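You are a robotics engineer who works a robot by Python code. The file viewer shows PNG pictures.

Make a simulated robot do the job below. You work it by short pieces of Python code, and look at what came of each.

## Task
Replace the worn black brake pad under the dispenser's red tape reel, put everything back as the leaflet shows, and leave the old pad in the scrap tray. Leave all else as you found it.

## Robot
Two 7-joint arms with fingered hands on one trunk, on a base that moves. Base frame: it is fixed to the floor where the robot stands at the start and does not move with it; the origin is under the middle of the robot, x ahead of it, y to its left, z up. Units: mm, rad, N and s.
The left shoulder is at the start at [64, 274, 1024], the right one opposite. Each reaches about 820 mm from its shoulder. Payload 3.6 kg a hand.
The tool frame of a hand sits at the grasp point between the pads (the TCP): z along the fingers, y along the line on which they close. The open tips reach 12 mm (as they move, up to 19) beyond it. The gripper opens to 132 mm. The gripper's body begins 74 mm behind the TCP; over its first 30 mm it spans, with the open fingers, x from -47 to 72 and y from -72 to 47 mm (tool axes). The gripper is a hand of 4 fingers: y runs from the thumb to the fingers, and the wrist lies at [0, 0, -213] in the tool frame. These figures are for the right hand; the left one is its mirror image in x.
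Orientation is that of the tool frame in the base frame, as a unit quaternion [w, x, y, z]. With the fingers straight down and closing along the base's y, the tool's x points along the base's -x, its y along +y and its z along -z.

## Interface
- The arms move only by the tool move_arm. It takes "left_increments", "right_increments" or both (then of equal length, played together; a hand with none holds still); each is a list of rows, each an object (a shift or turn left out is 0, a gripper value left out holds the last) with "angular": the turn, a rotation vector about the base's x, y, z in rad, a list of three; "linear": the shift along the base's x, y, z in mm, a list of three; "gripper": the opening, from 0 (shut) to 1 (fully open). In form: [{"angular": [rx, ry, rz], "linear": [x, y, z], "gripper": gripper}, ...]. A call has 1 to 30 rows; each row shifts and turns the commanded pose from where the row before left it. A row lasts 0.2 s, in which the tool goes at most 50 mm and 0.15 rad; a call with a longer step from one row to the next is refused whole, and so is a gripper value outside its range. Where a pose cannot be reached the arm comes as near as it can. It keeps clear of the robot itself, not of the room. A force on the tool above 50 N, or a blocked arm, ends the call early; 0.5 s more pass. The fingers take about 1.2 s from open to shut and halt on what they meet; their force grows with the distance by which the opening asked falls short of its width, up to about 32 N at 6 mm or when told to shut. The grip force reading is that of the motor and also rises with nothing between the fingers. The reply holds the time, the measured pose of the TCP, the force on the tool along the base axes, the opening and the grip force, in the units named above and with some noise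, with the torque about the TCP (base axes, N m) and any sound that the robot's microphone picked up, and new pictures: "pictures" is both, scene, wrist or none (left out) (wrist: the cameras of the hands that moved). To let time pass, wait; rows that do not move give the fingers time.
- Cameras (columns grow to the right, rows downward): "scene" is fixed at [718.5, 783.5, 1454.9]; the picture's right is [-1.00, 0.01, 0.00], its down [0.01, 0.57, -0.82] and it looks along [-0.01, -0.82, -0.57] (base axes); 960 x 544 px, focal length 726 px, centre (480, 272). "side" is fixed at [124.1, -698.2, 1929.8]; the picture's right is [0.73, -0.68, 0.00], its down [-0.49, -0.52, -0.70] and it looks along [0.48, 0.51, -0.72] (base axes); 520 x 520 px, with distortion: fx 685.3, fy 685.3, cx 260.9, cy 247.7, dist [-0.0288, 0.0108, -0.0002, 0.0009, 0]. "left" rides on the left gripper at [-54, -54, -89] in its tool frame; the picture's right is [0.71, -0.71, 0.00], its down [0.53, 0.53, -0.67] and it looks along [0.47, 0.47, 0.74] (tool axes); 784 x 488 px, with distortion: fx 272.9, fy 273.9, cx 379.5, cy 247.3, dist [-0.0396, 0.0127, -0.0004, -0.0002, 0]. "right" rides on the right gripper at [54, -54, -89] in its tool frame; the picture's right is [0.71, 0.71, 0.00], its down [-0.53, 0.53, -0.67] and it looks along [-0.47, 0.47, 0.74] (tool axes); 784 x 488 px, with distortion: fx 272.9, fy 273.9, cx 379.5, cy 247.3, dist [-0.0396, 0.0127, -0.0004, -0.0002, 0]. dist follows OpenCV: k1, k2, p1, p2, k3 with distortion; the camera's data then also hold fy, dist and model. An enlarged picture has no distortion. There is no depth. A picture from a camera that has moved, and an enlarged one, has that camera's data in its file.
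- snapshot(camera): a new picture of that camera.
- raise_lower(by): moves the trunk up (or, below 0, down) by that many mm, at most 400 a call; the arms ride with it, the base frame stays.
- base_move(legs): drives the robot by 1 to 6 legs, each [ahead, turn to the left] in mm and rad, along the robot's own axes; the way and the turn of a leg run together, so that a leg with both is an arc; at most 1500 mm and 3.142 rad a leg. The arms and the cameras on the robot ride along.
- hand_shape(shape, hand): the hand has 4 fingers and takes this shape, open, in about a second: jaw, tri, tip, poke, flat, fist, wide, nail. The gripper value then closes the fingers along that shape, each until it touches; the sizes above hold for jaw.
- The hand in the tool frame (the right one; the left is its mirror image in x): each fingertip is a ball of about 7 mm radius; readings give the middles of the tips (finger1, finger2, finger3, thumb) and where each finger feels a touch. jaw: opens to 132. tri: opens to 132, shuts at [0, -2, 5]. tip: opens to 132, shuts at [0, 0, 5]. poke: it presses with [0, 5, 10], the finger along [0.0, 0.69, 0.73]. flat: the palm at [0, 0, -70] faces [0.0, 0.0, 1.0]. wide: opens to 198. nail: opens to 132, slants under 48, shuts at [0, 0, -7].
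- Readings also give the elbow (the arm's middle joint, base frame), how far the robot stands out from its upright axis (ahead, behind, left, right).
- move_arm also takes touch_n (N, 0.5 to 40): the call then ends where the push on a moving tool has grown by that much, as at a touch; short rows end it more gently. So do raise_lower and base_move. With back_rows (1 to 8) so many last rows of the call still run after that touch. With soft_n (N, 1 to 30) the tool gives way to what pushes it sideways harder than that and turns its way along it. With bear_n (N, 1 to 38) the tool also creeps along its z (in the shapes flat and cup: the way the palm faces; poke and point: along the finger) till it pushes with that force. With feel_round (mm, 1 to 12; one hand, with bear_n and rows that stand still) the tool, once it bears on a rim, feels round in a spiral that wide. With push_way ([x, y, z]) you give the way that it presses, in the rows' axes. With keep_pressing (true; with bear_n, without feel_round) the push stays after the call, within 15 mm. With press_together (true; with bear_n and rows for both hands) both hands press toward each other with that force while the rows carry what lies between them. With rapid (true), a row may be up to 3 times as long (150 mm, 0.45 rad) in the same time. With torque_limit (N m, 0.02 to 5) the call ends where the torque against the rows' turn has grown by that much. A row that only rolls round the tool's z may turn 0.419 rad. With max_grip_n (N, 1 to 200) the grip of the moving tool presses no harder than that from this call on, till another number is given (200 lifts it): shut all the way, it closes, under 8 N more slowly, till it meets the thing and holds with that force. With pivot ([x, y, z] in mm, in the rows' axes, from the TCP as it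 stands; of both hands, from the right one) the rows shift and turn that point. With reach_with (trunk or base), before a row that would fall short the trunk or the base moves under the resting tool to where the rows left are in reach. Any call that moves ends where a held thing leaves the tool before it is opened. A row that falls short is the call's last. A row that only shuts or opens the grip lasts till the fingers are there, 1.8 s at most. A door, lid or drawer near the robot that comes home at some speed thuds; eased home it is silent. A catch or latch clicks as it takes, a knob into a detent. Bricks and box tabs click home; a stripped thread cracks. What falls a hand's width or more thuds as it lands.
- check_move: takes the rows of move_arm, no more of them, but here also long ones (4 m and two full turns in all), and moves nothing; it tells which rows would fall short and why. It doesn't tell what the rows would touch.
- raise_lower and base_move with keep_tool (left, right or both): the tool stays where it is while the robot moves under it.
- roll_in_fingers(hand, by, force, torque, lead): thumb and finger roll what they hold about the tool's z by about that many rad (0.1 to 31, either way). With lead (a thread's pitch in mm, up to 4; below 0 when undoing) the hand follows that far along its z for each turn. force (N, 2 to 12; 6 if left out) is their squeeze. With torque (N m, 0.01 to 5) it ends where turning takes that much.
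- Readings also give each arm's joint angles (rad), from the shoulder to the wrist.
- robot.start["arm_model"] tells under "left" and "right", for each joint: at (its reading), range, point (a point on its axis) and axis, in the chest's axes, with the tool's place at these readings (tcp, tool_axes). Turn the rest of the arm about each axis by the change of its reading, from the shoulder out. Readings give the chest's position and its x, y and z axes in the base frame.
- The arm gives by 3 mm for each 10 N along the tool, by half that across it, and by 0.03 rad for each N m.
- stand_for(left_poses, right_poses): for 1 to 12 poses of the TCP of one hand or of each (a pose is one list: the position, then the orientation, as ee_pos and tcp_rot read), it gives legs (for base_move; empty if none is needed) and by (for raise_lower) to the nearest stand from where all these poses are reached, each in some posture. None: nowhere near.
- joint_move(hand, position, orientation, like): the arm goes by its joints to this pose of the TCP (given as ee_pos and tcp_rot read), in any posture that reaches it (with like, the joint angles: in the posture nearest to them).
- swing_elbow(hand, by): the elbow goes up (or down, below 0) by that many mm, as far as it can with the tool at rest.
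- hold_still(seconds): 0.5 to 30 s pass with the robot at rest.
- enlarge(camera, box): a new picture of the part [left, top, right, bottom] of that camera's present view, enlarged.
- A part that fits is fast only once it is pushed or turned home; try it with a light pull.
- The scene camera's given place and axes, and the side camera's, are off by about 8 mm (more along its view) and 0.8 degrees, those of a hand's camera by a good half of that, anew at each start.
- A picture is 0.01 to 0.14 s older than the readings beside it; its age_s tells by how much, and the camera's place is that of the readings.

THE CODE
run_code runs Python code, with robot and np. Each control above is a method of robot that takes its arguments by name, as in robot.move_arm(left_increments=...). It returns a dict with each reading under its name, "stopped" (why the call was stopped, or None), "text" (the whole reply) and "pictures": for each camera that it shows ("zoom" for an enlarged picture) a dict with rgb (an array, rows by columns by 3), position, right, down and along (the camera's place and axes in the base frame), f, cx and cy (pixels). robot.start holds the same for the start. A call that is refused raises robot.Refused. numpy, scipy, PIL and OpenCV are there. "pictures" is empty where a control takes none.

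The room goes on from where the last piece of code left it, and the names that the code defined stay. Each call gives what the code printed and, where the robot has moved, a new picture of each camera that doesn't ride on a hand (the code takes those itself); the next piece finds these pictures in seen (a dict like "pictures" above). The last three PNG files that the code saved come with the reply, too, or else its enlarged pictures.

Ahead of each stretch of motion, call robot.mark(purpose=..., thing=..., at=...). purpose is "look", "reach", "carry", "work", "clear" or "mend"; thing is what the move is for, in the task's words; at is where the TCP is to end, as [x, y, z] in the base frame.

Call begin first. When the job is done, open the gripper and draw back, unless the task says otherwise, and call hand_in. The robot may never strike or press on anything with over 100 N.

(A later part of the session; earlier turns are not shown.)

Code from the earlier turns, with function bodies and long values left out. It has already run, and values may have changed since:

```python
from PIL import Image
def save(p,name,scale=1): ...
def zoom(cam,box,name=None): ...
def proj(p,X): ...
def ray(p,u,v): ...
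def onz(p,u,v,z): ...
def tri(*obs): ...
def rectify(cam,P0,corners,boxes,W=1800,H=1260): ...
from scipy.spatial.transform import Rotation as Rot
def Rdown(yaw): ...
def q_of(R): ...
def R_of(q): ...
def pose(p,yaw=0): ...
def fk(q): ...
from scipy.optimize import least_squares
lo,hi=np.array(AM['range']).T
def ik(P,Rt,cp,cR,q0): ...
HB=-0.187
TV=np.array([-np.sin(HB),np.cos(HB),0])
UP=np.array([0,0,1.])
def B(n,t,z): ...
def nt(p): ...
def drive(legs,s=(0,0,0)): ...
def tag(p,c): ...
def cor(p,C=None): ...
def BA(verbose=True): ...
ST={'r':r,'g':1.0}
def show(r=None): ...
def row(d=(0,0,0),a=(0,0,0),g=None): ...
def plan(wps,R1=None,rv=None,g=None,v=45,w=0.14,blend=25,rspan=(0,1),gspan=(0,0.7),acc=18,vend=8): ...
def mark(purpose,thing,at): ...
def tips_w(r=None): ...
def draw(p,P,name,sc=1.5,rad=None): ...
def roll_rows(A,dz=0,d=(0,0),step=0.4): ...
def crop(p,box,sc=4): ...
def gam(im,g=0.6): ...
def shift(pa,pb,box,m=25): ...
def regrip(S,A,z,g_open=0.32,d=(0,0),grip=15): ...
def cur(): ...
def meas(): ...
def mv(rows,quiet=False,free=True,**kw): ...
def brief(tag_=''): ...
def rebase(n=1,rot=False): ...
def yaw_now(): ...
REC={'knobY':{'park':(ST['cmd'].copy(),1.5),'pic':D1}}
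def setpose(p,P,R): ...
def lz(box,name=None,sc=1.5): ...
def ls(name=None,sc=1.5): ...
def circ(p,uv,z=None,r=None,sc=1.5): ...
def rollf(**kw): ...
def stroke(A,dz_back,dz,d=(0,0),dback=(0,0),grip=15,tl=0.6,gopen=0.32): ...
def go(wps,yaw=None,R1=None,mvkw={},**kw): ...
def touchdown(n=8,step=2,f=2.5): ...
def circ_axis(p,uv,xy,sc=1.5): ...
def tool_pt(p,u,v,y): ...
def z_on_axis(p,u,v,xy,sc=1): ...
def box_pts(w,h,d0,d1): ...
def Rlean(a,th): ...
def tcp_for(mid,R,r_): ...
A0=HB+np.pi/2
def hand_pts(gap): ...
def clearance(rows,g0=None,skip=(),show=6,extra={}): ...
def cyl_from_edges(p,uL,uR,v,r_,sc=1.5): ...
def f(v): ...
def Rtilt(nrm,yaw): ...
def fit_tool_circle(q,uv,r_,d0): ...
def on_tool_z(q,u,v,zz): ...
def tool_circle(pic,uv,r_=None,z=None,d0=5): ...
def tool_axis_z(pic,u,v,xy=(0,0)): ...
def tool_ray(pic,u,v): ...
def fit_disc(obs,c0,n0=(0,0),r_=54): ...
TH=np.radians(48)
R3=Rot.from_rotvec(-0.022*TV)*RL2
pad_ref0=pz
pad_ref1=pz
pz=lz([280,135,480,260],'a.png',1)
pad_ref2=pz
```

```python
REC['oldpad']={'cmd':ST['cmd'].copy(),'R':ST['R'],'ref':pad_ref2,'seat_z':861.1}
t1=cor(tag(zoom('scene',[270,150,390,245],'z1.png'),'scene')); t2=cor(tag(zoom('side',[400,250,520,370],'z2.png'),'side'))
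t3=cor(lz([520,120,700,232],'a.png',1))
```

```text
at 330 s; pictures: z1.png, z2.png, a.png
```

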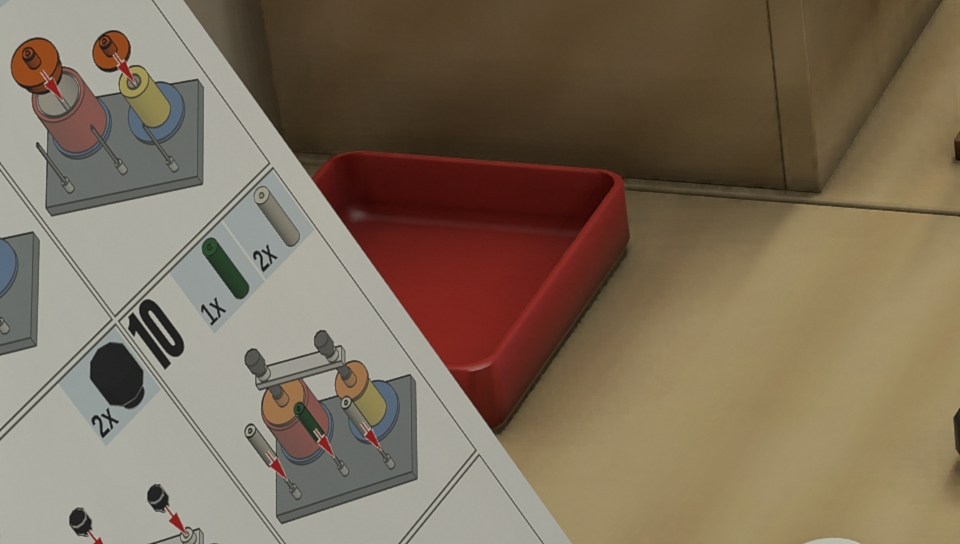

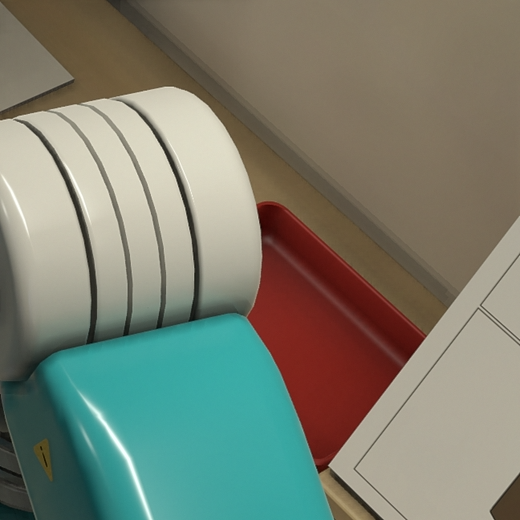

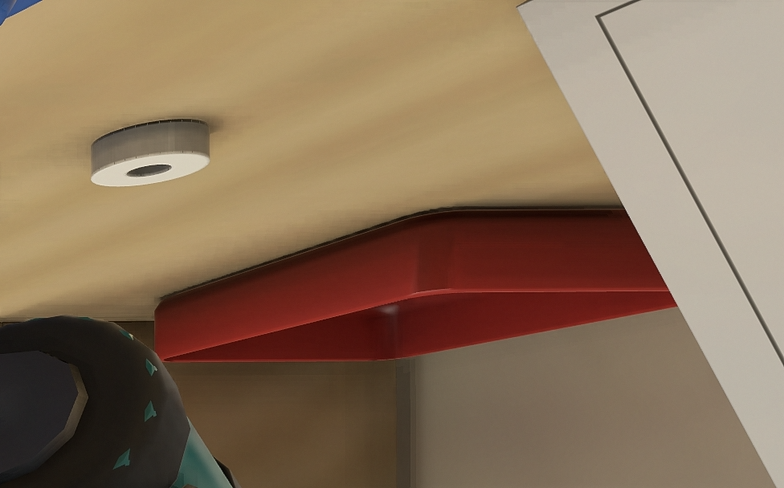

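```python
for nm,o in {'near-left':[(t1,487,367),(t3,432,289)],'near-right':[(t1,622,177),(t3,158,359)],'far-right':[(t1,343,154),(t3,388,359)]}.items():
    X_,e=tri(*o); print(nm,nt(X_),e)
for z_ in (846,850):
    print(z_,[nt(onz(t1,u,v,z_)) for u,v in[(487,367),(622,177),(343,154)]],nt(onz(t2,272,203,z_)),nt(onz(t2,425,333,z_)))
print('foot',nt(onz(t1,500,432,822)),nt(onz(t1,628,250,822)),'box',nt(onz(t1,818,190,822)),nt(onz(t1,300,153,822)))
r=ST['r']; print(r['chest position'],r['chest axes'],r['left_elbow'],nt(r['left_elbow']),nt(r['chest position']))
def Rpad(az,th): return Rot.from_rotvec([0,0,az-A0])*Rot.from_rotvec(np.cross(UP,TV)*(th-TH))*ST['R']
MID=np.array([-15.8,-15.8,5.0])  # pad's top centre in the tool frame
c0=ST['cmd'].copy()
for n_,t_ in ((1040,-150),(1055,-160)):
  for az in (150,165):
    for th in (48,):
        R_=Rpad(HB+np.radians(az),np.radians(th)); P_=B(n_,t_,850)-R_.apply(MID)
        rows=[row([0,0,100]),row(np.r_[(P_-c0)[:2],0],(R_*ST['R'].inv()).as_rotvec()),row([0,0,P_[2]-c0[2]-100])]
        print(n_,t_,az,th,nt(P_),robot.check_move(left_increments=rows)['text'][:700])
```

```text
near-left [1004.7  -99.6  848.9] [0.8, 0.8]
near-right [1004.  -220.3  849.5] [0.9, 0.9]
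far-right [1096.3 -220.9  850.4] [0.3, 0.3]
846 [array([1006.8, -105.7,  846. ]), array([1006.2, -228.1,  846. ]), array([1100.2, -229.6,  846. ])] [1100.9 -105.5  846. ] [1104.2 -202.   846. ]
850 [array([1003.9,  -99.1,  850. ]), array([1003.3, -220.7,  850. ]), array([1096.6, -222.2,  850. ])] [1097.7 -107.6  850. ] [1101.1 -203.7  850. ]
foot [1007.2 -108.9  822. ] [1005.7 -224.2  822. ] box [ 957.1 -273.6  822. ] [1136.1 -272.7  822. ]
[263.2, -235.1, 994.9] [[0.9772, -0.1762, -0.1182], [0.1774, 0.9841, 0.0], [0.1163, -0.0209, 0.993]] [501.5, 299.0, 1073.7] [ 437.2  387.  1073.7] [ 302.3 -182.1  994.9]
1040 -150 150 48 [1049.5 -156.   869.9] left hand would fall short: row 2 (row 2: the arm is stretched; short by 11.0 mm and 0.017 rad; another posture of the arm reaches the last pose; with reach_with the robot looks for a place from which the rows are in reach)
left fingertips at the last pose, as now bent (base frame): [[979.0, -356.0, 850.0], [1004.0, -355.0, 871.0], [1010.0, -347.0, 871.0], [1008.0, -322.0, 852.0]]
1040 -150 165 48 [1050.7 -153.3  869.9] left hand would fall short: row 2 (row 2: the arm is stretched; short by 8.0 mm and 0.017 rad; another posture of the arm reaches the last pose; with reach_with the robot looks for a place from which the rows are in reach)
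left fingertips at the last pose, as now bent (base frame): [[984.0, -359.0, 850.0], [1008.0, -351.0, 871.0], [1012.0, -343.0, 871.0], [1004.0, -319.0, 852.0]]
1055 -160 150 48 [1064.5 -166.   869.9] left hand would fall short: row 2, 3 (row 2: the arm is stretched; short by 31.0 mm and 0.07 rad; the last pose is in reach with the trunk moved by -50.0 mm; with reach_with the robot looks for a place from which the rows are in reach)
left fingertips at the last pose, as now bent (base frame): [[992.0, -368.0, 850.0], [1017.0, -367.0, 871.0], [1023.0, -360.0, 871.0], [1021.0, -335.0, 852.0]]
1055 -160 165 48 [1065.7 -163.3  869.9] left hand would fall short: row 2, 3 (row 2: the arm is stretched; short by 25.0 mm and 0.07 rad; the last pose is in reach with the trunk moved by -50.0 mm; with reach_with the robot looks for a place from which the rows are in reach)
left fingertips at the last pose, as now bent (base frame): [[997.0, -371.0, 850.0], [1021.0, -364.0, 871.0], [1024.0, -355.0, 871.0], [1017.0, -332.0, 852.0]]
at 330 s; pictures: scene, side
```

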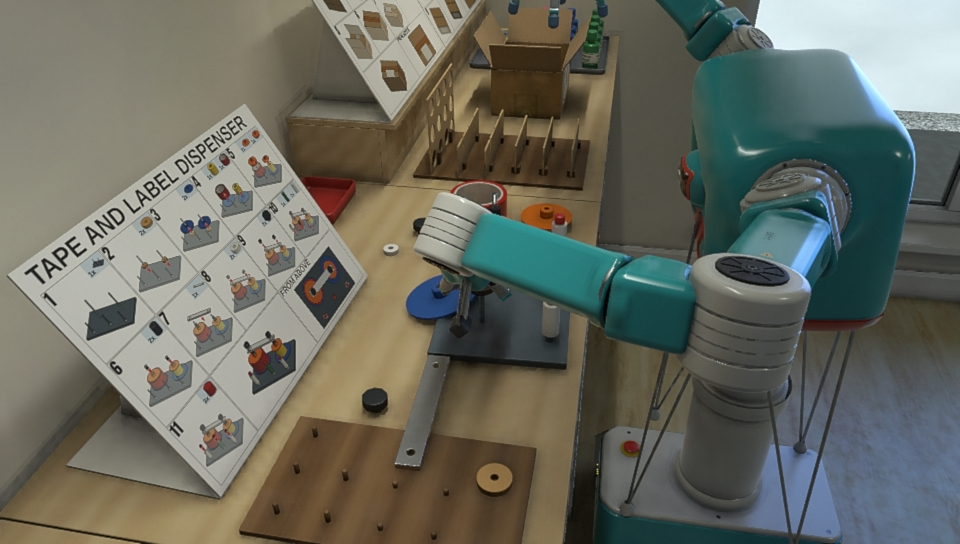

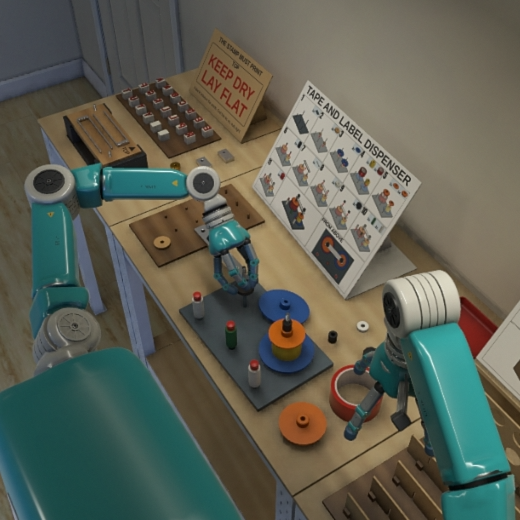

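```python
AZT=HB+np.radians(158)
RT=Rpad(AZT,TH); PT=B(1038,-142,851)-RT.apply(MID); print(nt(PT))
W1=np.r_[c0[:2],1016]; W2=B(850,15,990); W3=PT+B(-62,25,45)
rows=plan([c0+B(-0.3,0,30),W1,W2,W3],R1=RT,blend=[10,20,60],v=30,acc=9,vend=12,rspan=(0.33,0.95))
print(len(rows)); clearance(rows,g0=50/132,skip=('table','spindleR'),show=5)
ck=robot.check_move(left_increments=rows+[row((PT-W3)*0.5+[0,0,10]),row((PT-W3)*0.5-[0,0,10])]); print(ck.keys()); print(ck['text'])
P_=np.cumsum([w['linear'] for w in rows],0)+c0; print(np.array([nt(x) for x in P_]))
sv=ST['cmd'].copy(),ST['R']
ST['cmd']=P_[5]; 
for w in rows[:6]: ST['R']=Rot.from_rotvec(w['angular'])*ST['R']
clearance(rows[6:],g0=50/132,skip=('table',),show=4); ST['cmd'],ST['R']=sv
# own IK estimate of the elbow along the way
r=ST['r']; cp=np.array(r['chest position']); cR=np.array(r['chest axes']).T; q=np.array(r['left_joint angles'])
pp,RR=cur()
for i,w in enumerate(rows+[row((PT-W3))]):
    pp=pp+np.array(w['linear']); RR=Rot.from_rotvec(w['angular'])*RR
    def f(x):
        p_,R_,_=fk(x); return np.r_[cp+cR@p_-pp,200*Rot.from_matrix(RR.as_matrix().T@cR@R_).as_rotvec(),3*(x-q)]
    s=least_squares(f,q,bounds=(lo,hi)); q=s.x; pts=fk(q)[2]
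    if i%3==0 or i==len(rows): print(i,q.round(2),round(np.linalg.norm(s.fun[:6]),1),'elbow',nt(cp+cR@pts[3]),'wrist',nt(cp+cR@pts[5]))
```

```text
[1048.3 -146.6  870.9]
19
[('rollW1', (39.1, 'f1', 0)), ('leaflet', (43.6, 'th', 14)), ('disc', (45.3, 'th', 0)), ('rollG', (55.4, 'f2', 0)), ('dischub', (64.1, 'th', 0))]
dict_keys(['stopped', 'text', 'every row is in reach', 'left fingertips at the last pose, as now bent (base frame)', 'pictures'])
every row is in reach
left fingertips at the last pose, as now bent (base frame): [[981.0, -349.0, 851.0], [1006.0, -345.0, 872.0], [1010.0, -337.0, 872.0], [1005.0, -312.0, 853.0]]
[[ 707.4  113.1  923. ]
 [ 707.2  113.1  937.5]
 [ 707.2  113.1  960.4]
 [ 707.3  113.1  988.7]
 [ 715.5  107.6 1012.7]
 [ 738.6   91.7 1010.3]
 [ 761.7   75.8 1006.1]
 [ 784.7   59.9 1001.9]
 [ 807.8   44.   997.6]
 [ 830.1   27.5  992.3]
 [ 851.5   10.3  985.5]
 [ 871.8   -7.7  977.3]
 [ 891.   -26.2  967.7]
 [ 909.7  -44.9  957.5]
 [ 928.4  -63.6  947.4]
 [ 947.   -82.3  937.3]
 [ 965.7 -101.   927.1]
 [ 978.8 -114.1  920. ]
 [ 986.3 -121.6  915.9]]
[('spindleR', (27.7, 'f1', 0)), ('leaflet', (43.6, 'th', 8)), ('knobY', (67.2, 'cam', 12)), ('spacer', (70.0, 'cam', 12))]
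0 [ 1.33  1.66 -1.15  1.85 -0.58  1.15  1.09] 0.0 elbow [ 438.6  385.9 1073.7] wrist [ 704.2  271.3 1065.4]
3 [ 1.45  1.66 -1.09  1.79 -0.55  1.29  1.21] 0.0 elbow [ 440.1  381.8 1088.4] wrist [ 704.2  271.3 1131.1]
6 [ 1.56  1.47 -1.11  1.65 -0.65  1.25  1.36] 0.0 elbow [ 493.4  358.2 1085.9] wrist [ 746.9  233.3 1148.5]
9 [ 1.65  1.33 -1.22  1.64 -0.89  0.98  1.73] 0.0 elbow [ 531.   331.6 1089. ] wrist [ 769.1  173.5 1134.6]
12 [ 1.78  1.15 -1.41  1.61 -1.24  0.74  2.25] 0.0 elbow [ 572.6  286.6 1100.4] wrist [ 789.4   95.1 1110.1]
15 [ 1.87  0.88 -1.58  1.46 -1.65  0.68  2.88] 0.0 elbow [ 616.   212.6 1106.9] wrist [ 813.9    3.2 1079.6]
18 [ 1.57  0.57 -1.03  1.22 -2.17  1.07  2.99] 0.0 elbow [ 649.8  148.1 1006.4] wrist [ 838.4  -65.3 1058.3]
19 [ 1.62  0.28 -1.02  0.63 -2.09  0.85  2.69] 0.2 elbow [651.8  57.3 995.6] wrist [ 900.2  -90.2 1013.2]
at 330 s; pictures: scene, side
```

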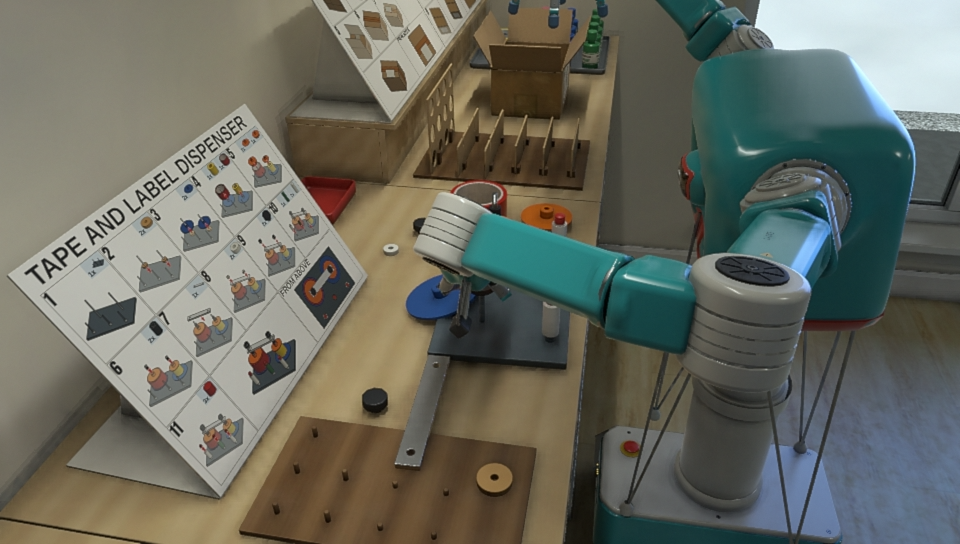

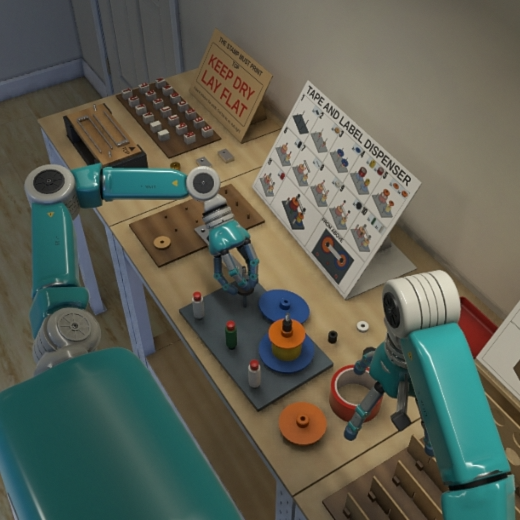

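```python
def simik(rows,every=3,show=True):
    r=ST['r']; cp=np.array(r['chest position']); cR=np.array(r['chest axes']).T; q=np.array(r['left_joint angles']); pp,RR=cur(); out=[]
    for i,w in enumerate(rows):
        pp=pp+np.array(w['linear']); RR=Rot.from_rotvec(w['angular'])*RR
        def f(x):
            p_,R_,_=fk(x); return np.r_[cp+cR@p_-pp,200*Rot.from_matrix(RR.as_matrix().T@cR@R_).as_rotvec(),3*(x-q)]
        s=least_squares(f,np.clip(q,lo+1e-3,hi-1e-3),bounds=(lo,hi)); q=s.x; pts=fk(q)[2]
        out.append((q.copy(),np.linalg.norm(s.fun[:6]),nt(cp+cR@pts[3]),nt(cp+cR@pts[5])))
        if show and (i%every==0 or i==len(rows)-1): print(i,q.round(2),round(out[-1][1],1),'elbow',out[-1][2],'wrist',out[-1][3])
    return out
print(lo,hi)
for az in (132,138,144,150):
    RT=Rpad(HB+np.radians(az),TH); PT=B(1036,-138,851)-RT.apply(MID); e=np.array([np.cos(HB+np.radians(az)),np.sin(HB+np.radians(az)),0])
    W3=PT+45*e+[0,0,36]
    rows=plan([c0+B(-0.3,0,30),W1,W2,W3],R1=RT,blend=[10,20,60],v=30,acc=9,vend=12,rspan=(0.33,1.0))
    r2=[row((PT-W3)*0.5+[0,0,8]),row((PT-W3)*0.5-[0,0,8])]
    o=simik(rows+r2,show=False); print(az,'max q7',round(max(x[0][6] for x in o),2),'min elbow z',min(x[2][2] for x in o),o[-1][0].round(2),round(o[-1][1],1),o[-1][2],robot.check_move(left_increments=rows+r2)['text'][:170].split('\n')[0])
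```

```text
[-1.15192 -0.40143 -2.56563  0.03491 -2.86234 -2.00713 -3.00197] [2.96706 2.56563 2.56563 2.51327 2.86234 2.00713 3.00197]
132 max q7 1.97 min elbow z 1013.2 [ 1.72  0.22 -1.36  0.21 -0.99  0.84  1.64] 3.2 [ 648.2   31.5 1013.2] left hand would fall short: row 21 (row 21: the arm is stretched; short by 5.0 mm and 0.0 rad; the last pose is in reach with the trunk moved by -50.0 mm; with reach_with
138 max q7 2.24 min elbow z 1019.4 [ 1.73  0.31 -1.44  0.43 -1.11  0.73  1.93] 0.2 [ 652.2   56.6 1019.4] every row is in reach
144 max q7 2.52 min elbow z 1027.6 [ 1.75  0.35 -1.52  0.56 -1.24  0.66  2.21] 0.1 [ 653.1   68.2 1027.6] every row is in reach
150 max q7 2.79 min elbow z 1034.5 [ 1.77  0.36 -1.58  0.63 -1.38  0.63  2.48] 0.1 [ 652.8   69.6 1034.5] every row is in reach
at 330 s; pictures: scene, side
```

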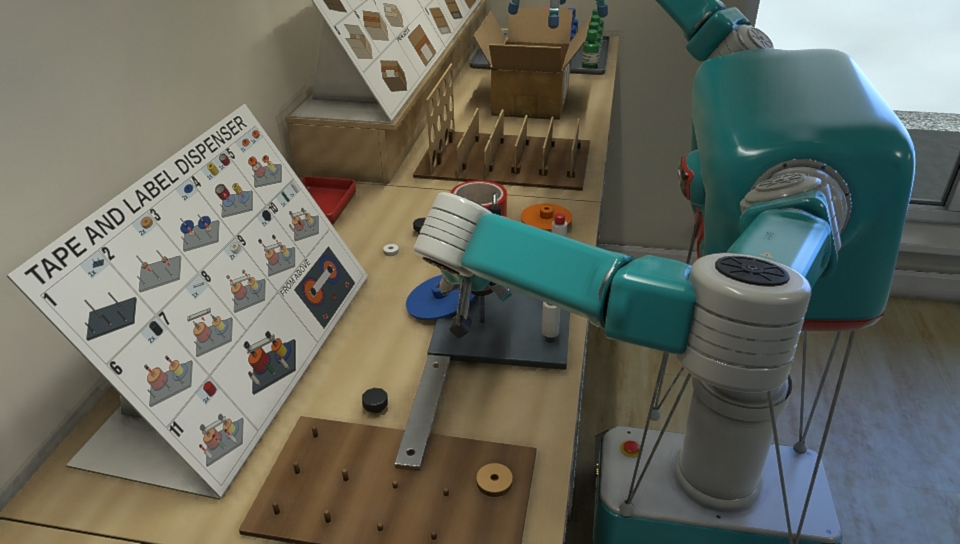

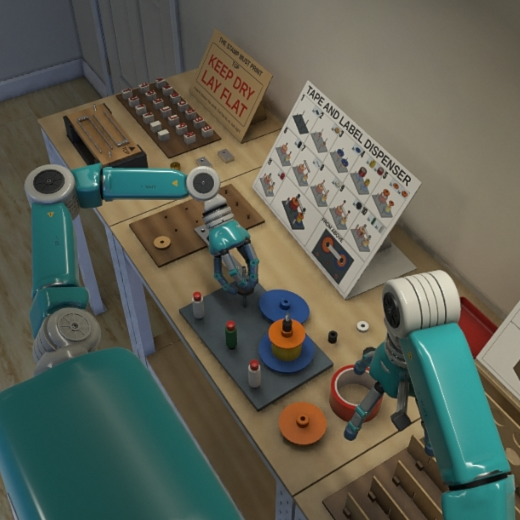

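```python
az=144; RT=Rpad(HB+np.radians(az),TH); PT=B(1036,-138,851)-RT.apply(MID); e=np.array([np.cos(HB+np.radians(az)),np.sin(HB+np.radians(az)),0])
W3=PT+45*e+[0,0,36]
rows=plan([c0+B(-0.6,0,30),W1+B(-0.9,0,0),W2,W3],R1=RT,blend=[10,20,60],v=28,acc=8,vend=8,rspan=(0.35,1.0))
clearance(rows[6:],g0=50/132,skip=('table',),show=1) if False else None
mark('carry','old black brake pad',PT)
mv(rows)
r=ST['r']; print(r.get('left_touch'),r['left_fingertips'],nt(r['left_elbow']),r['left_joint angles'],r['chest position'])
p=ls('l.png'); pz=lz([280,135,480,260],'a.png',1)
```

```text
STOPPED: stopped in row 21 (left hand): the held thing left the tool; the commanded pose is now the measured one | off [-11.9  16.7   8.2] [-0.001  0.003 -0.124]
 t=334.4 cmd=[ 968.8 -303.9  906.9] err=[-11.9  16.7   8.2] rerr=[-0.001  0.003 -0.124] yaw=-2.98 F=[-0.5, -0.2, 0.3] mF=None Tz=-0.01 gap=21.1 grip=0.0 q7=2.295 off=(-9.5,-8.1)
None [[-25.4, 0.2, 4.9], [0.3, 7.7, 6.5], [6.4, -0.2, 7.1], [0.2, -23.9, 4.5]] [ 638.7  167.8 1074.9] [1.81, 0.709, -1.555, 1.086, -1.251, 0.648, 2.295] [263.0, -236.8, 993.4]
at 335 s; pictures: scene, side, l.png, a.png
```

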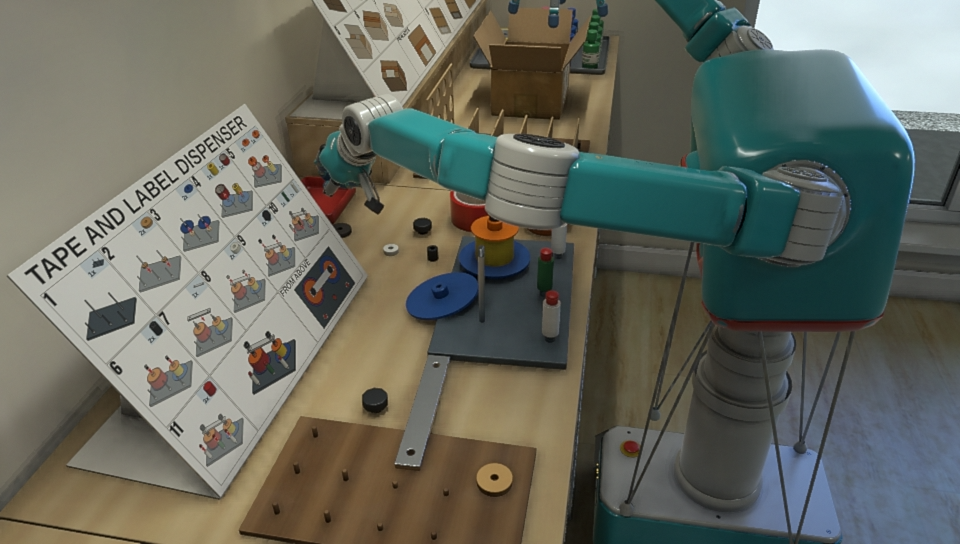

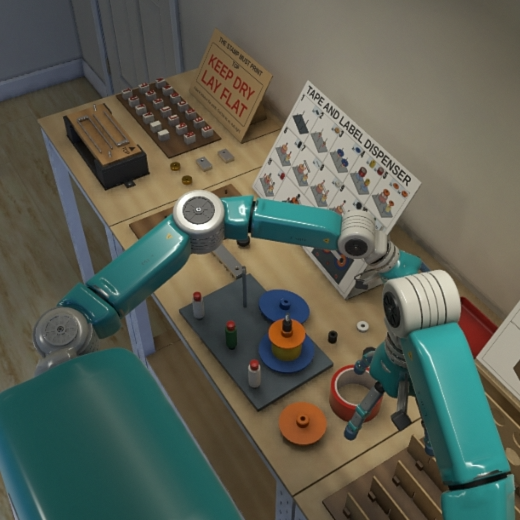

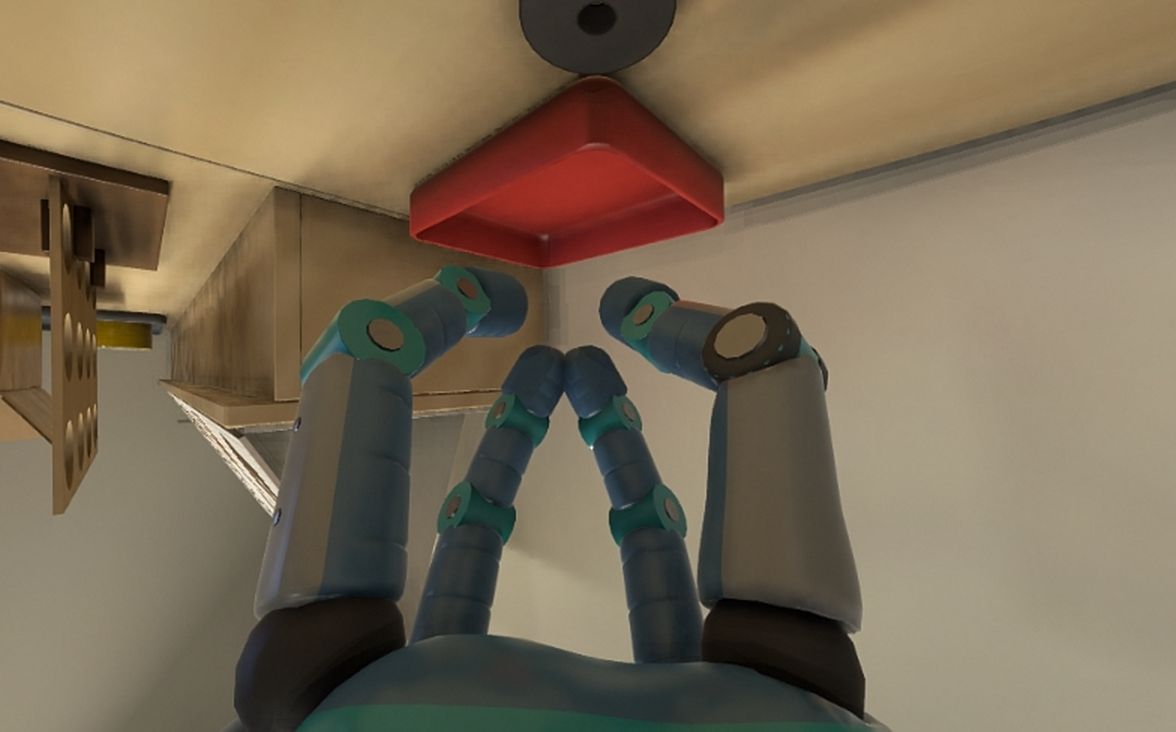

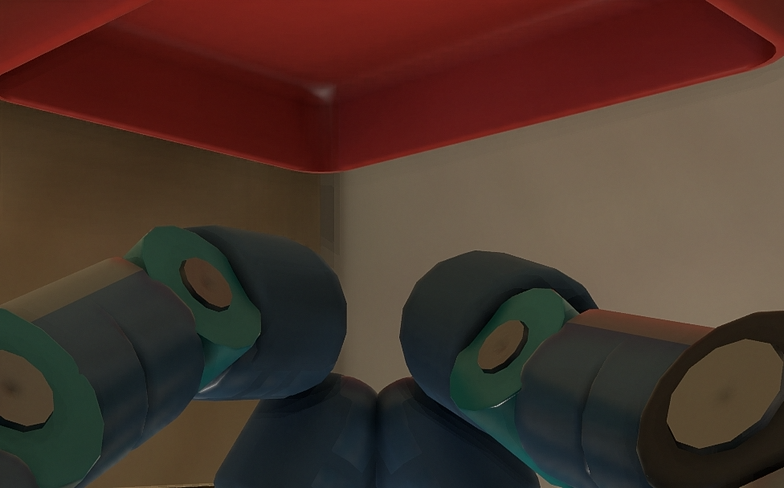

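```python
pm,Rm=meas(); ST['cmd']=pm.copy(); ST['R']=Rm; print(nt(pm)); print(ST['r']['text'][-300:])
pz=lz([310,0,490,112],'a.png',1); Image.fromarray(gam(pz['rgb'],0.7)).save('a.png')
t1=cor(tag(zoom('scene',[290,170,400,260],'z1.png'),'scene')); p=ls()
```

```text
[ 993.6 -104.3  915.1]
238.9, -230.4, -0.177]
stands out: [740.0, 252.0, 422.0, 468.0]
chest position: [263.0, -236.8, 993.4]
chest axes: [[0.9771, -0.1761, -0.1197], [0.1774, 0.9841, 0.0006], [0.1177, -0.0218, 0.9928]]
stopped in row 21 (left hand): the held thing left the tool; the commanded pose is now the measured one
at 335 s; pictures: a.png, z1.png
```

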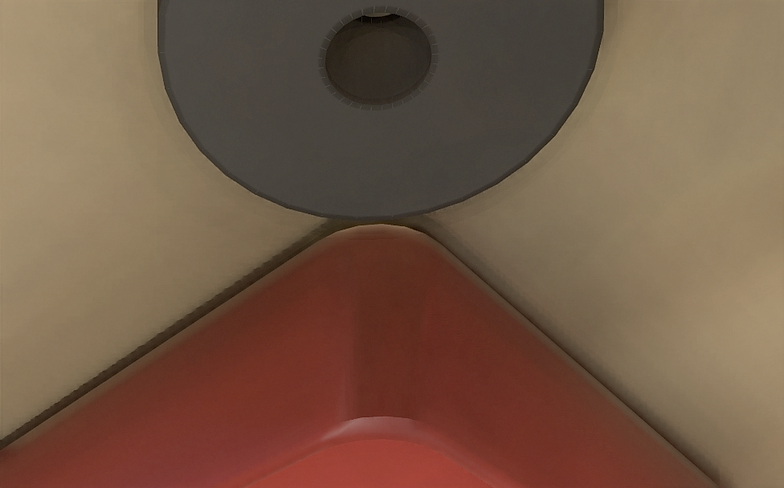

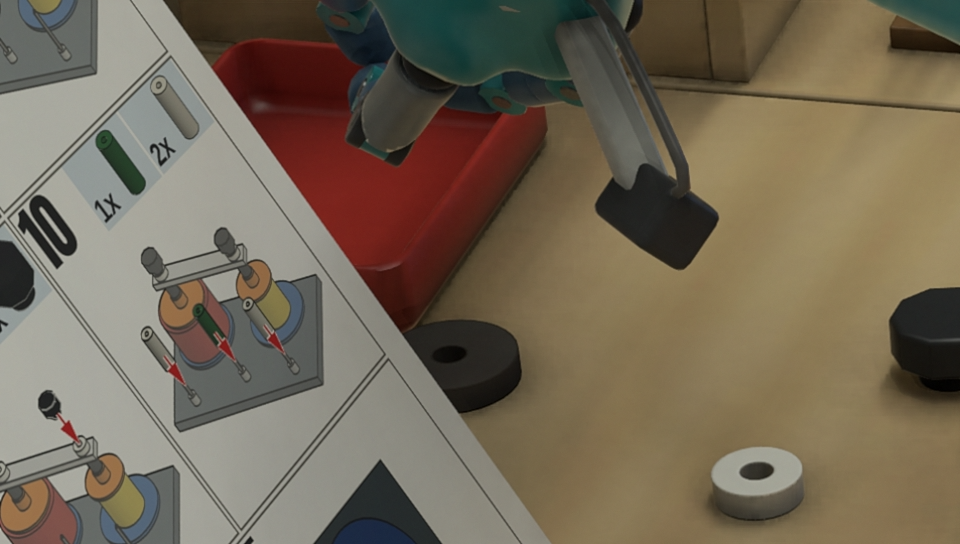

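```python
top=[(160,45),(175,115),(230,177),(300,209),(380,218),(470,200),(545,150),(590,80),(603,20)]
for r_ in (19.3,19.5): c_,e_=circ(pz,top,r=r_,sc=1); print(r_,nt(c_[:3]),e_)
c_,e_=circ(pz,top,z=830.3,sc=1); print(c_,nt(c_[:3]),e_)
X_,e_=tri((cor(pz),378,58),(t1,449,354)); print('hole',X_,nt(X_),e_)
print('scene only',nt(onz(t1,449,354,830.3)))
q=cor(pz)
print('tray foot corner',nt(onz(q,380,225,823)),'rim corner outer',nt(onz(q,380,417,849.5)),'inner',nt(onz(q,380,440,849.5)))
qq=cor(p)
for u,v in [(411,238),(545,268),(724,222),(597,143)]: print(nt(onz(qq,u/1.5,v/1.5,849.5)))
print([nt(onz(t1,u,v,850)) for u,v in[(398,264),(243,42)]])
```

```text
19.3 [986.8 -86.  828.9] 0.31
19.5 [987.6 -86.6 828. ] 0.31
[ 952.62 -266.73  830.3    18.99] [985.6 -85.  830.3] 0.3
hole [ 952.6 -266.6  831.3] [985.6 -84.9 831.3] [0.9, 0.9]
scene only [987.3 -87.6 830.3]
tray foot corner [1008.7 -103.9  823. ] rim corner outer [1001.8  -98.6  849.5] inner [1005.3 -101.4  849.5]
[1002.6 -219.7  849.5]
[1093.  -217.6  849.5]
[1093.1  -98.1  849.5]
[1001.9  -98.5  849.5]
[array([1004.1, -100.5,  850. ]), array([1097.1, -221.9,  850. ])]
at 335 s; pictures: none, as the robot has not moved
```

```python
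AZ2=HB+np.radians(140); E2=np.array([np.cos(AZ2),np.sin(AZ2),0]); L2=np.cross(E2,UP)   # E2 toward wrist, L2 toward thumb
RT2=Rot.from_rotvec([0,0,AZ2-A0])*Rot.from_rotvec([0.002,0.001,0])*R3
PADC=B(986.0,-85.3,0); rW=34.7
pre=PADC+1.2*E2+UP*(822+7+11)-RT2.apply([-rW/2,-rW/2,5.3]); print(nt(pre),(RT2*ST['R'].inv()).as_rotvec().round(3))
mark('mend','old black brake pad',pre-[0,0,12])
rows=plan([pre+[0,0,22],pre],R1=RT2,g=56.5/132,v=16,acc=8,vend=5,blend=10,gspan=(0,0.3),rspan=(0,0.6))
clearance(rows,g0=30/132,show=4,extra={'traycorner':(B(1008,-105,0),8,849.5)})
o=simik(rows,show=False); print(o[-1])
mv(rows)
pz=lz([280,110,480,235],'a.png',1); Image.fromarray(gam(pz['rgb'],0.7)).save('a.png'); p=ls('l.png')
print(nt(ST['r']['left_elbow']))
```

```text
[994.4 -92.9 861.8] [ 0.002 -0.001  0.054]
[('table', (10.6, 'f1', 5)), ('traycorner', (24.0, 'f1', 4)), ('washerY', (27.7, 'cam', 5)), ('leaflet', (29.2, 'palm', 5))]
(array([ 1.7543645 ,  0.71202771, -1.63829119,  1.13680437, -1.34206443,
        0.52401792,  2.41605053]), np.float64(0.0010715070215091015), array([ 640.8,  173.1, 1056.7]), array([ 871.5,    6.3, 1004.4]))
 t=336.7 cmd=[ 959.8 -276.2  861.8] err=[-0.4 -0.1 -1. ] rerr=[-0.    -0.    -0.003] yaw=-3.05 F=[-0.3, -0.4, 0.8] mF=None Tz=0.0 gap=55.8 grip=0.1 q7=2.405 off=(0.1,-0.2)
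[ 640.6  172.  1055.5]
at 337 s; pictures: scene, side, a.png, l.png
```

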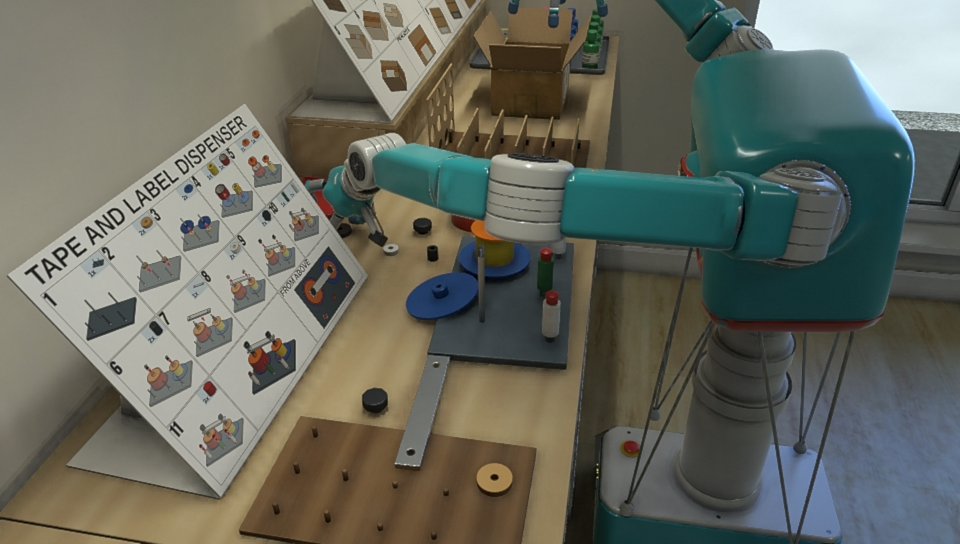

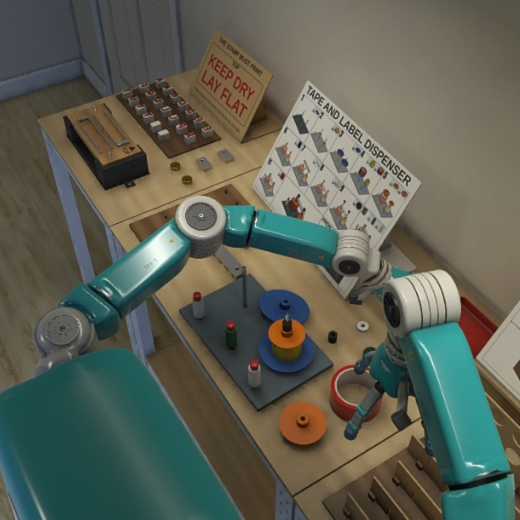

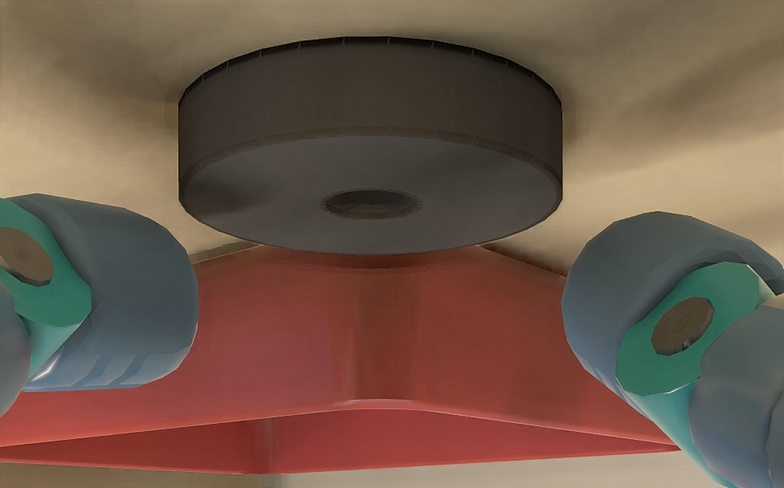

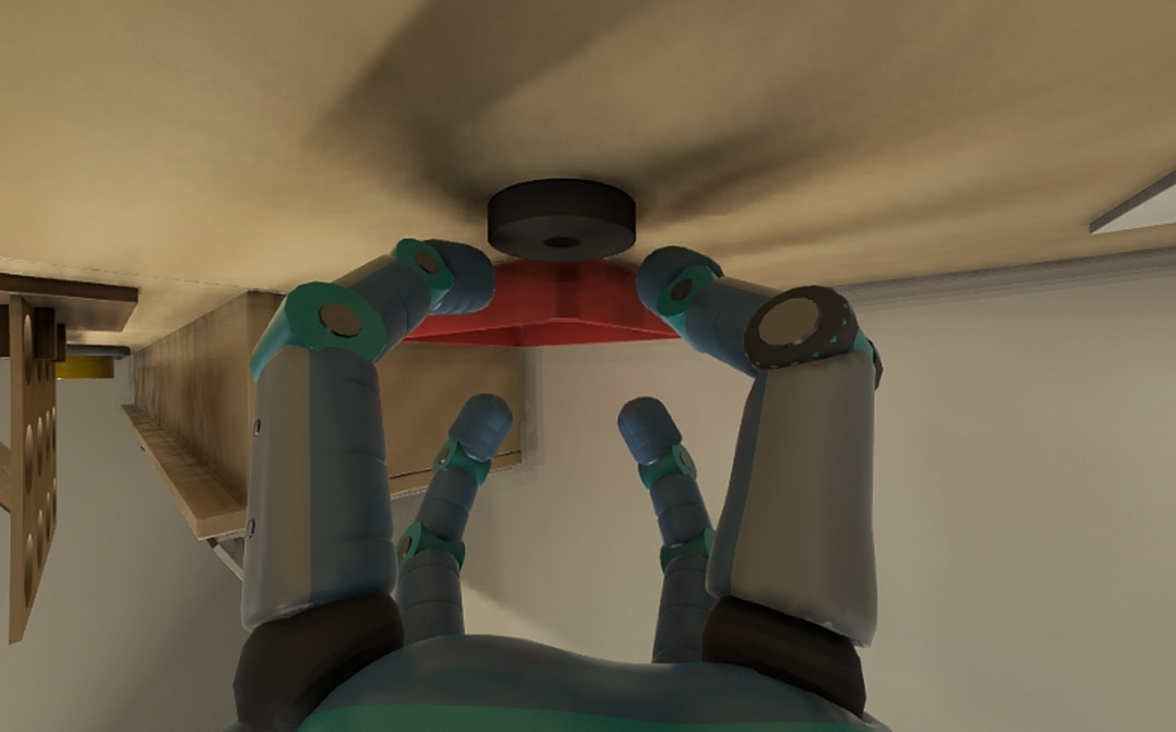

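```python
def rel(pic,uv,E,r_=19.3):
    c_,e_=circ(pic,uv,r=r_,sc=1); d=c_[:3]-pic['tcp']; return np.array([d@E,d@np.cross(E,UP),d[2]]).round(2),e_
top=[(179,192),(200,165),(260,141),(370,128),(470,138),(535,162),(563,192),(540,221),(480,244),(380,255),(270,246),(205,222)]
bot=[(179,103),(205,73),(270,47),(365,37),(460,48),(530,71),(562,103)]
print('now',rel(pz,top,E2),rel(pz,bot,E2))
top0=[(187,224),(215,209),(280,196),(375,191),(470,196),(535,208),(565,221),(500,256),(430,265),(330,265),(260,258)]
bot0=[(184,143),(215,120),(280,103),(370,97),(470,104),(540,122),(568,145)]
print('before',rel(pad_ref0,top0,TV),rel(pad_ref0,bot0,TV))
def wid(pic,uL,uR,v,E,r_=19.3):
    d=cyl_from_edges(pic,uL,uR,v,r_,sc=1)-pic['tcp']; return round(d@E,2),round(d@np.cross(E,UP),2)
print(wid(pz,179,562.5,150,E2),wid(pad_ref0,185.5,567.5,180,TV))
for R_,E in ((ST['R'],E2),(R3,TV)):
    m=R_.apply([-16,-16,5.5]); print(round(m@E,2),round(m@np.cross(E,UP),2),round(m[2],2))
```

```text
now (array([ 11.26,  -0.33, -32.02]), 0.59) (array([ 11.05,  -0.55, -39.83]), 0.32)
before (array([ 10.3 ,  -0.03, -19.11]), 0.9) (array([ 10.48,  -0.24, -26.95]), 0.29)
(np.float64(10.07), np.float64(-0.38)) (np.float64(9.31), np.float64(0.06))
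11.09 0.42 -20.47
11.05 0.45 -20.49
at 337 s; pictures: none, as the robot has not moved
```

```python
d=0.7*E2-0.4*L2
mv([row(d*0.6+[0,0,-4]),row(d*0.4+[0,0,-4.5]),row([0,0,-3]),row([0,0,-1.5]),row([0,0,-0.7])])
print(ST['r'].get('left_touch'),ST['r']['left_fingertips'])
mv([row(g=42/132)]+[row()]*4,max_grip_n=5)
print(ST['r'].get('left_touch'),ST['r']['left_fingertips'])
pz=lz([280,135,480,260],'a.png',1); Image.fromarray(gam(pz['rgb'],0.7)).save('a.png'); p=ls('l.png')
```

```text
t=337.8 cmd=[ 959.  -275.9  848.1] err=[ 0.9 -0.8  1.5] rerr=[-0.003 -0.001 -0.007] yaw=-3.05 F=[0.8, 0.3, 3.1] mF=None Tz=-0.02 gap=55.7 grip=0.2 q7=2.416 off=(0.1,0.2)
[[-39.8, -4.1, 9.1], None, None, [-4.2, -37.1, 13.0]] [[-34.9, 0.1, 5.0], [-0.6, 34.9, 4.7], [35.0, 0.8, 4.8], [-0.4, -34.5, 4.7]]
 t=339.0 cmd=[ 959.  -275.9  848.1] err=[-0.2 -0.3 -0.3] rerr=[-0.003  0.003 -0.007] yaw=-3.05 F=[0.2, 0.0, 0.9] mF=[-0.15, 0.23, 1.67] Tz=0.03 gap=45.8 grip=5.2 q7=2.414 off=(-4.9,-4.7)
[[-29.2, -3.7, 5.5], None, None, [-2.8, -27.7, 5.7]] [[-31.6, -0.4, 5.5], [0.1, 21.4, 3.2], [21.8, 0.1, 3.6], [0.1, -30.7, 5.0]]
at 339 s; pictures: scene, side, a.png, l.png
```

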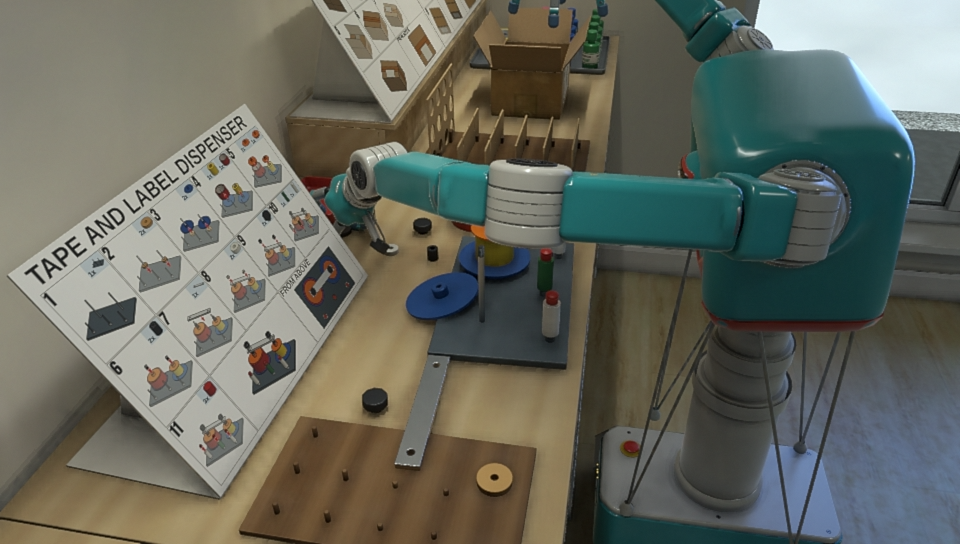

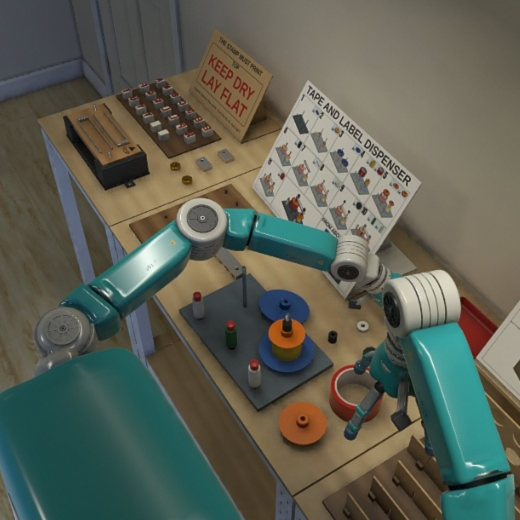

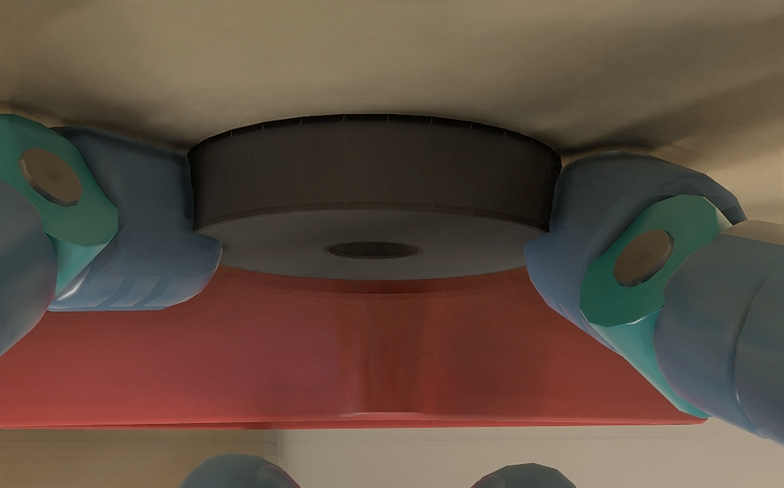

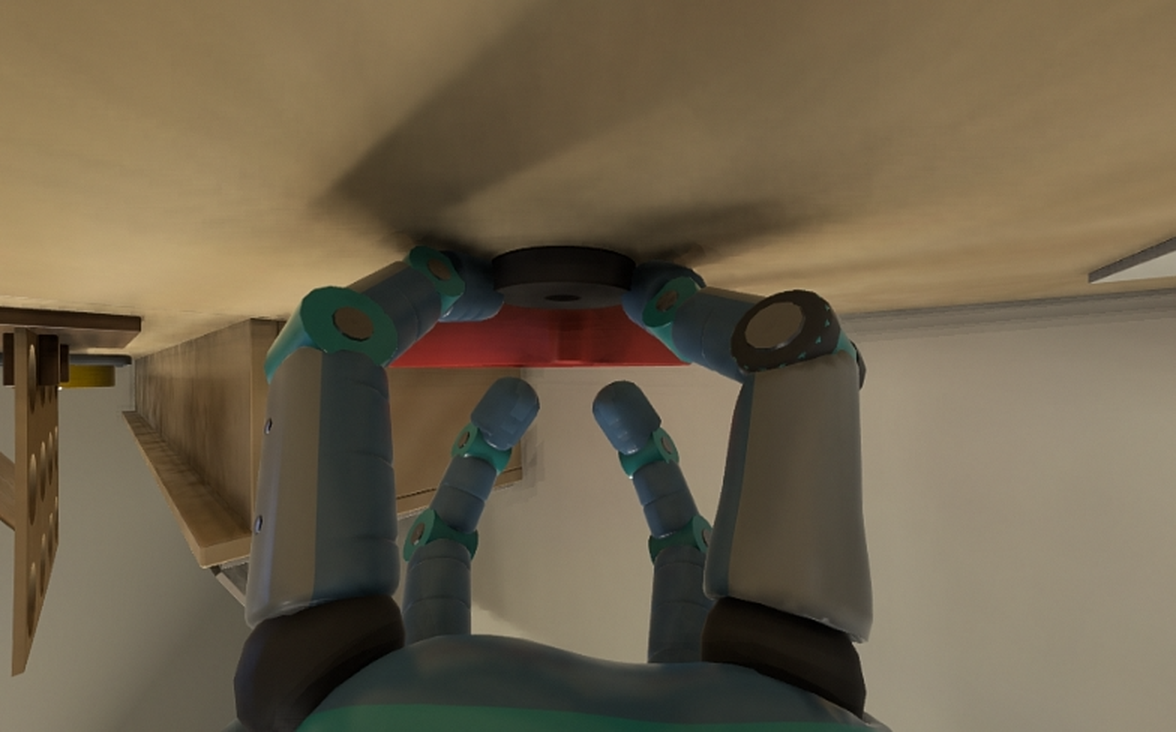

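```python
bot=[(189,152),(215,136),(280,119),(370,113),(470,121),(535,139),(561,157)]
print('now',rel(pz,bot,E2),wid(pz,189,561,158,E2), 'before',wid(pad_ref0,184,568,146,TV))
mv([row([0,0,0.8],g=57.5/132),row([0,0,1.2]),row(-3*E2),row(-2.8*E2+[0,0,-0.8]),row([0,0,-1.2])])
print(ST['r'].get('left_touch'),ST['r']['left_fingertips'])
pz=lz([280,135,480,260],'a.png',1); Image.fromarray(gam(pz['rgb'],0.7)).save('a.png')
```

```text
now (array([  7.84,  -0.61, -26.34]), 0.29) (np.float64(6.51), np.float64(-0.15)) before (np.float64(9.85), np.float64(0.06))
 t=341.1 cmd=[ 962.7 -280.4  848.1] err=[0.1 0.4 2.8] rerr=[-0.003  0.003 -0.007] yaw=-3.05 F=[-1.4, 2.0, 5.1] mF=None Tz=-0.06 gap=58.0 grip=0.1 q7=2.388 off=(-5.0,-4.6)
[[-42.4, -3.4, 9.1], None, None, [-4.4, -39.7, 12.4]] [[-38.3, -0.4, 5.6], [0.0, 27.0, 4.2], [28.2, 0.4, 3.0], [0.1, -36.3, 5.2]]
at 341 s; pictures: scene, side, a.png
```

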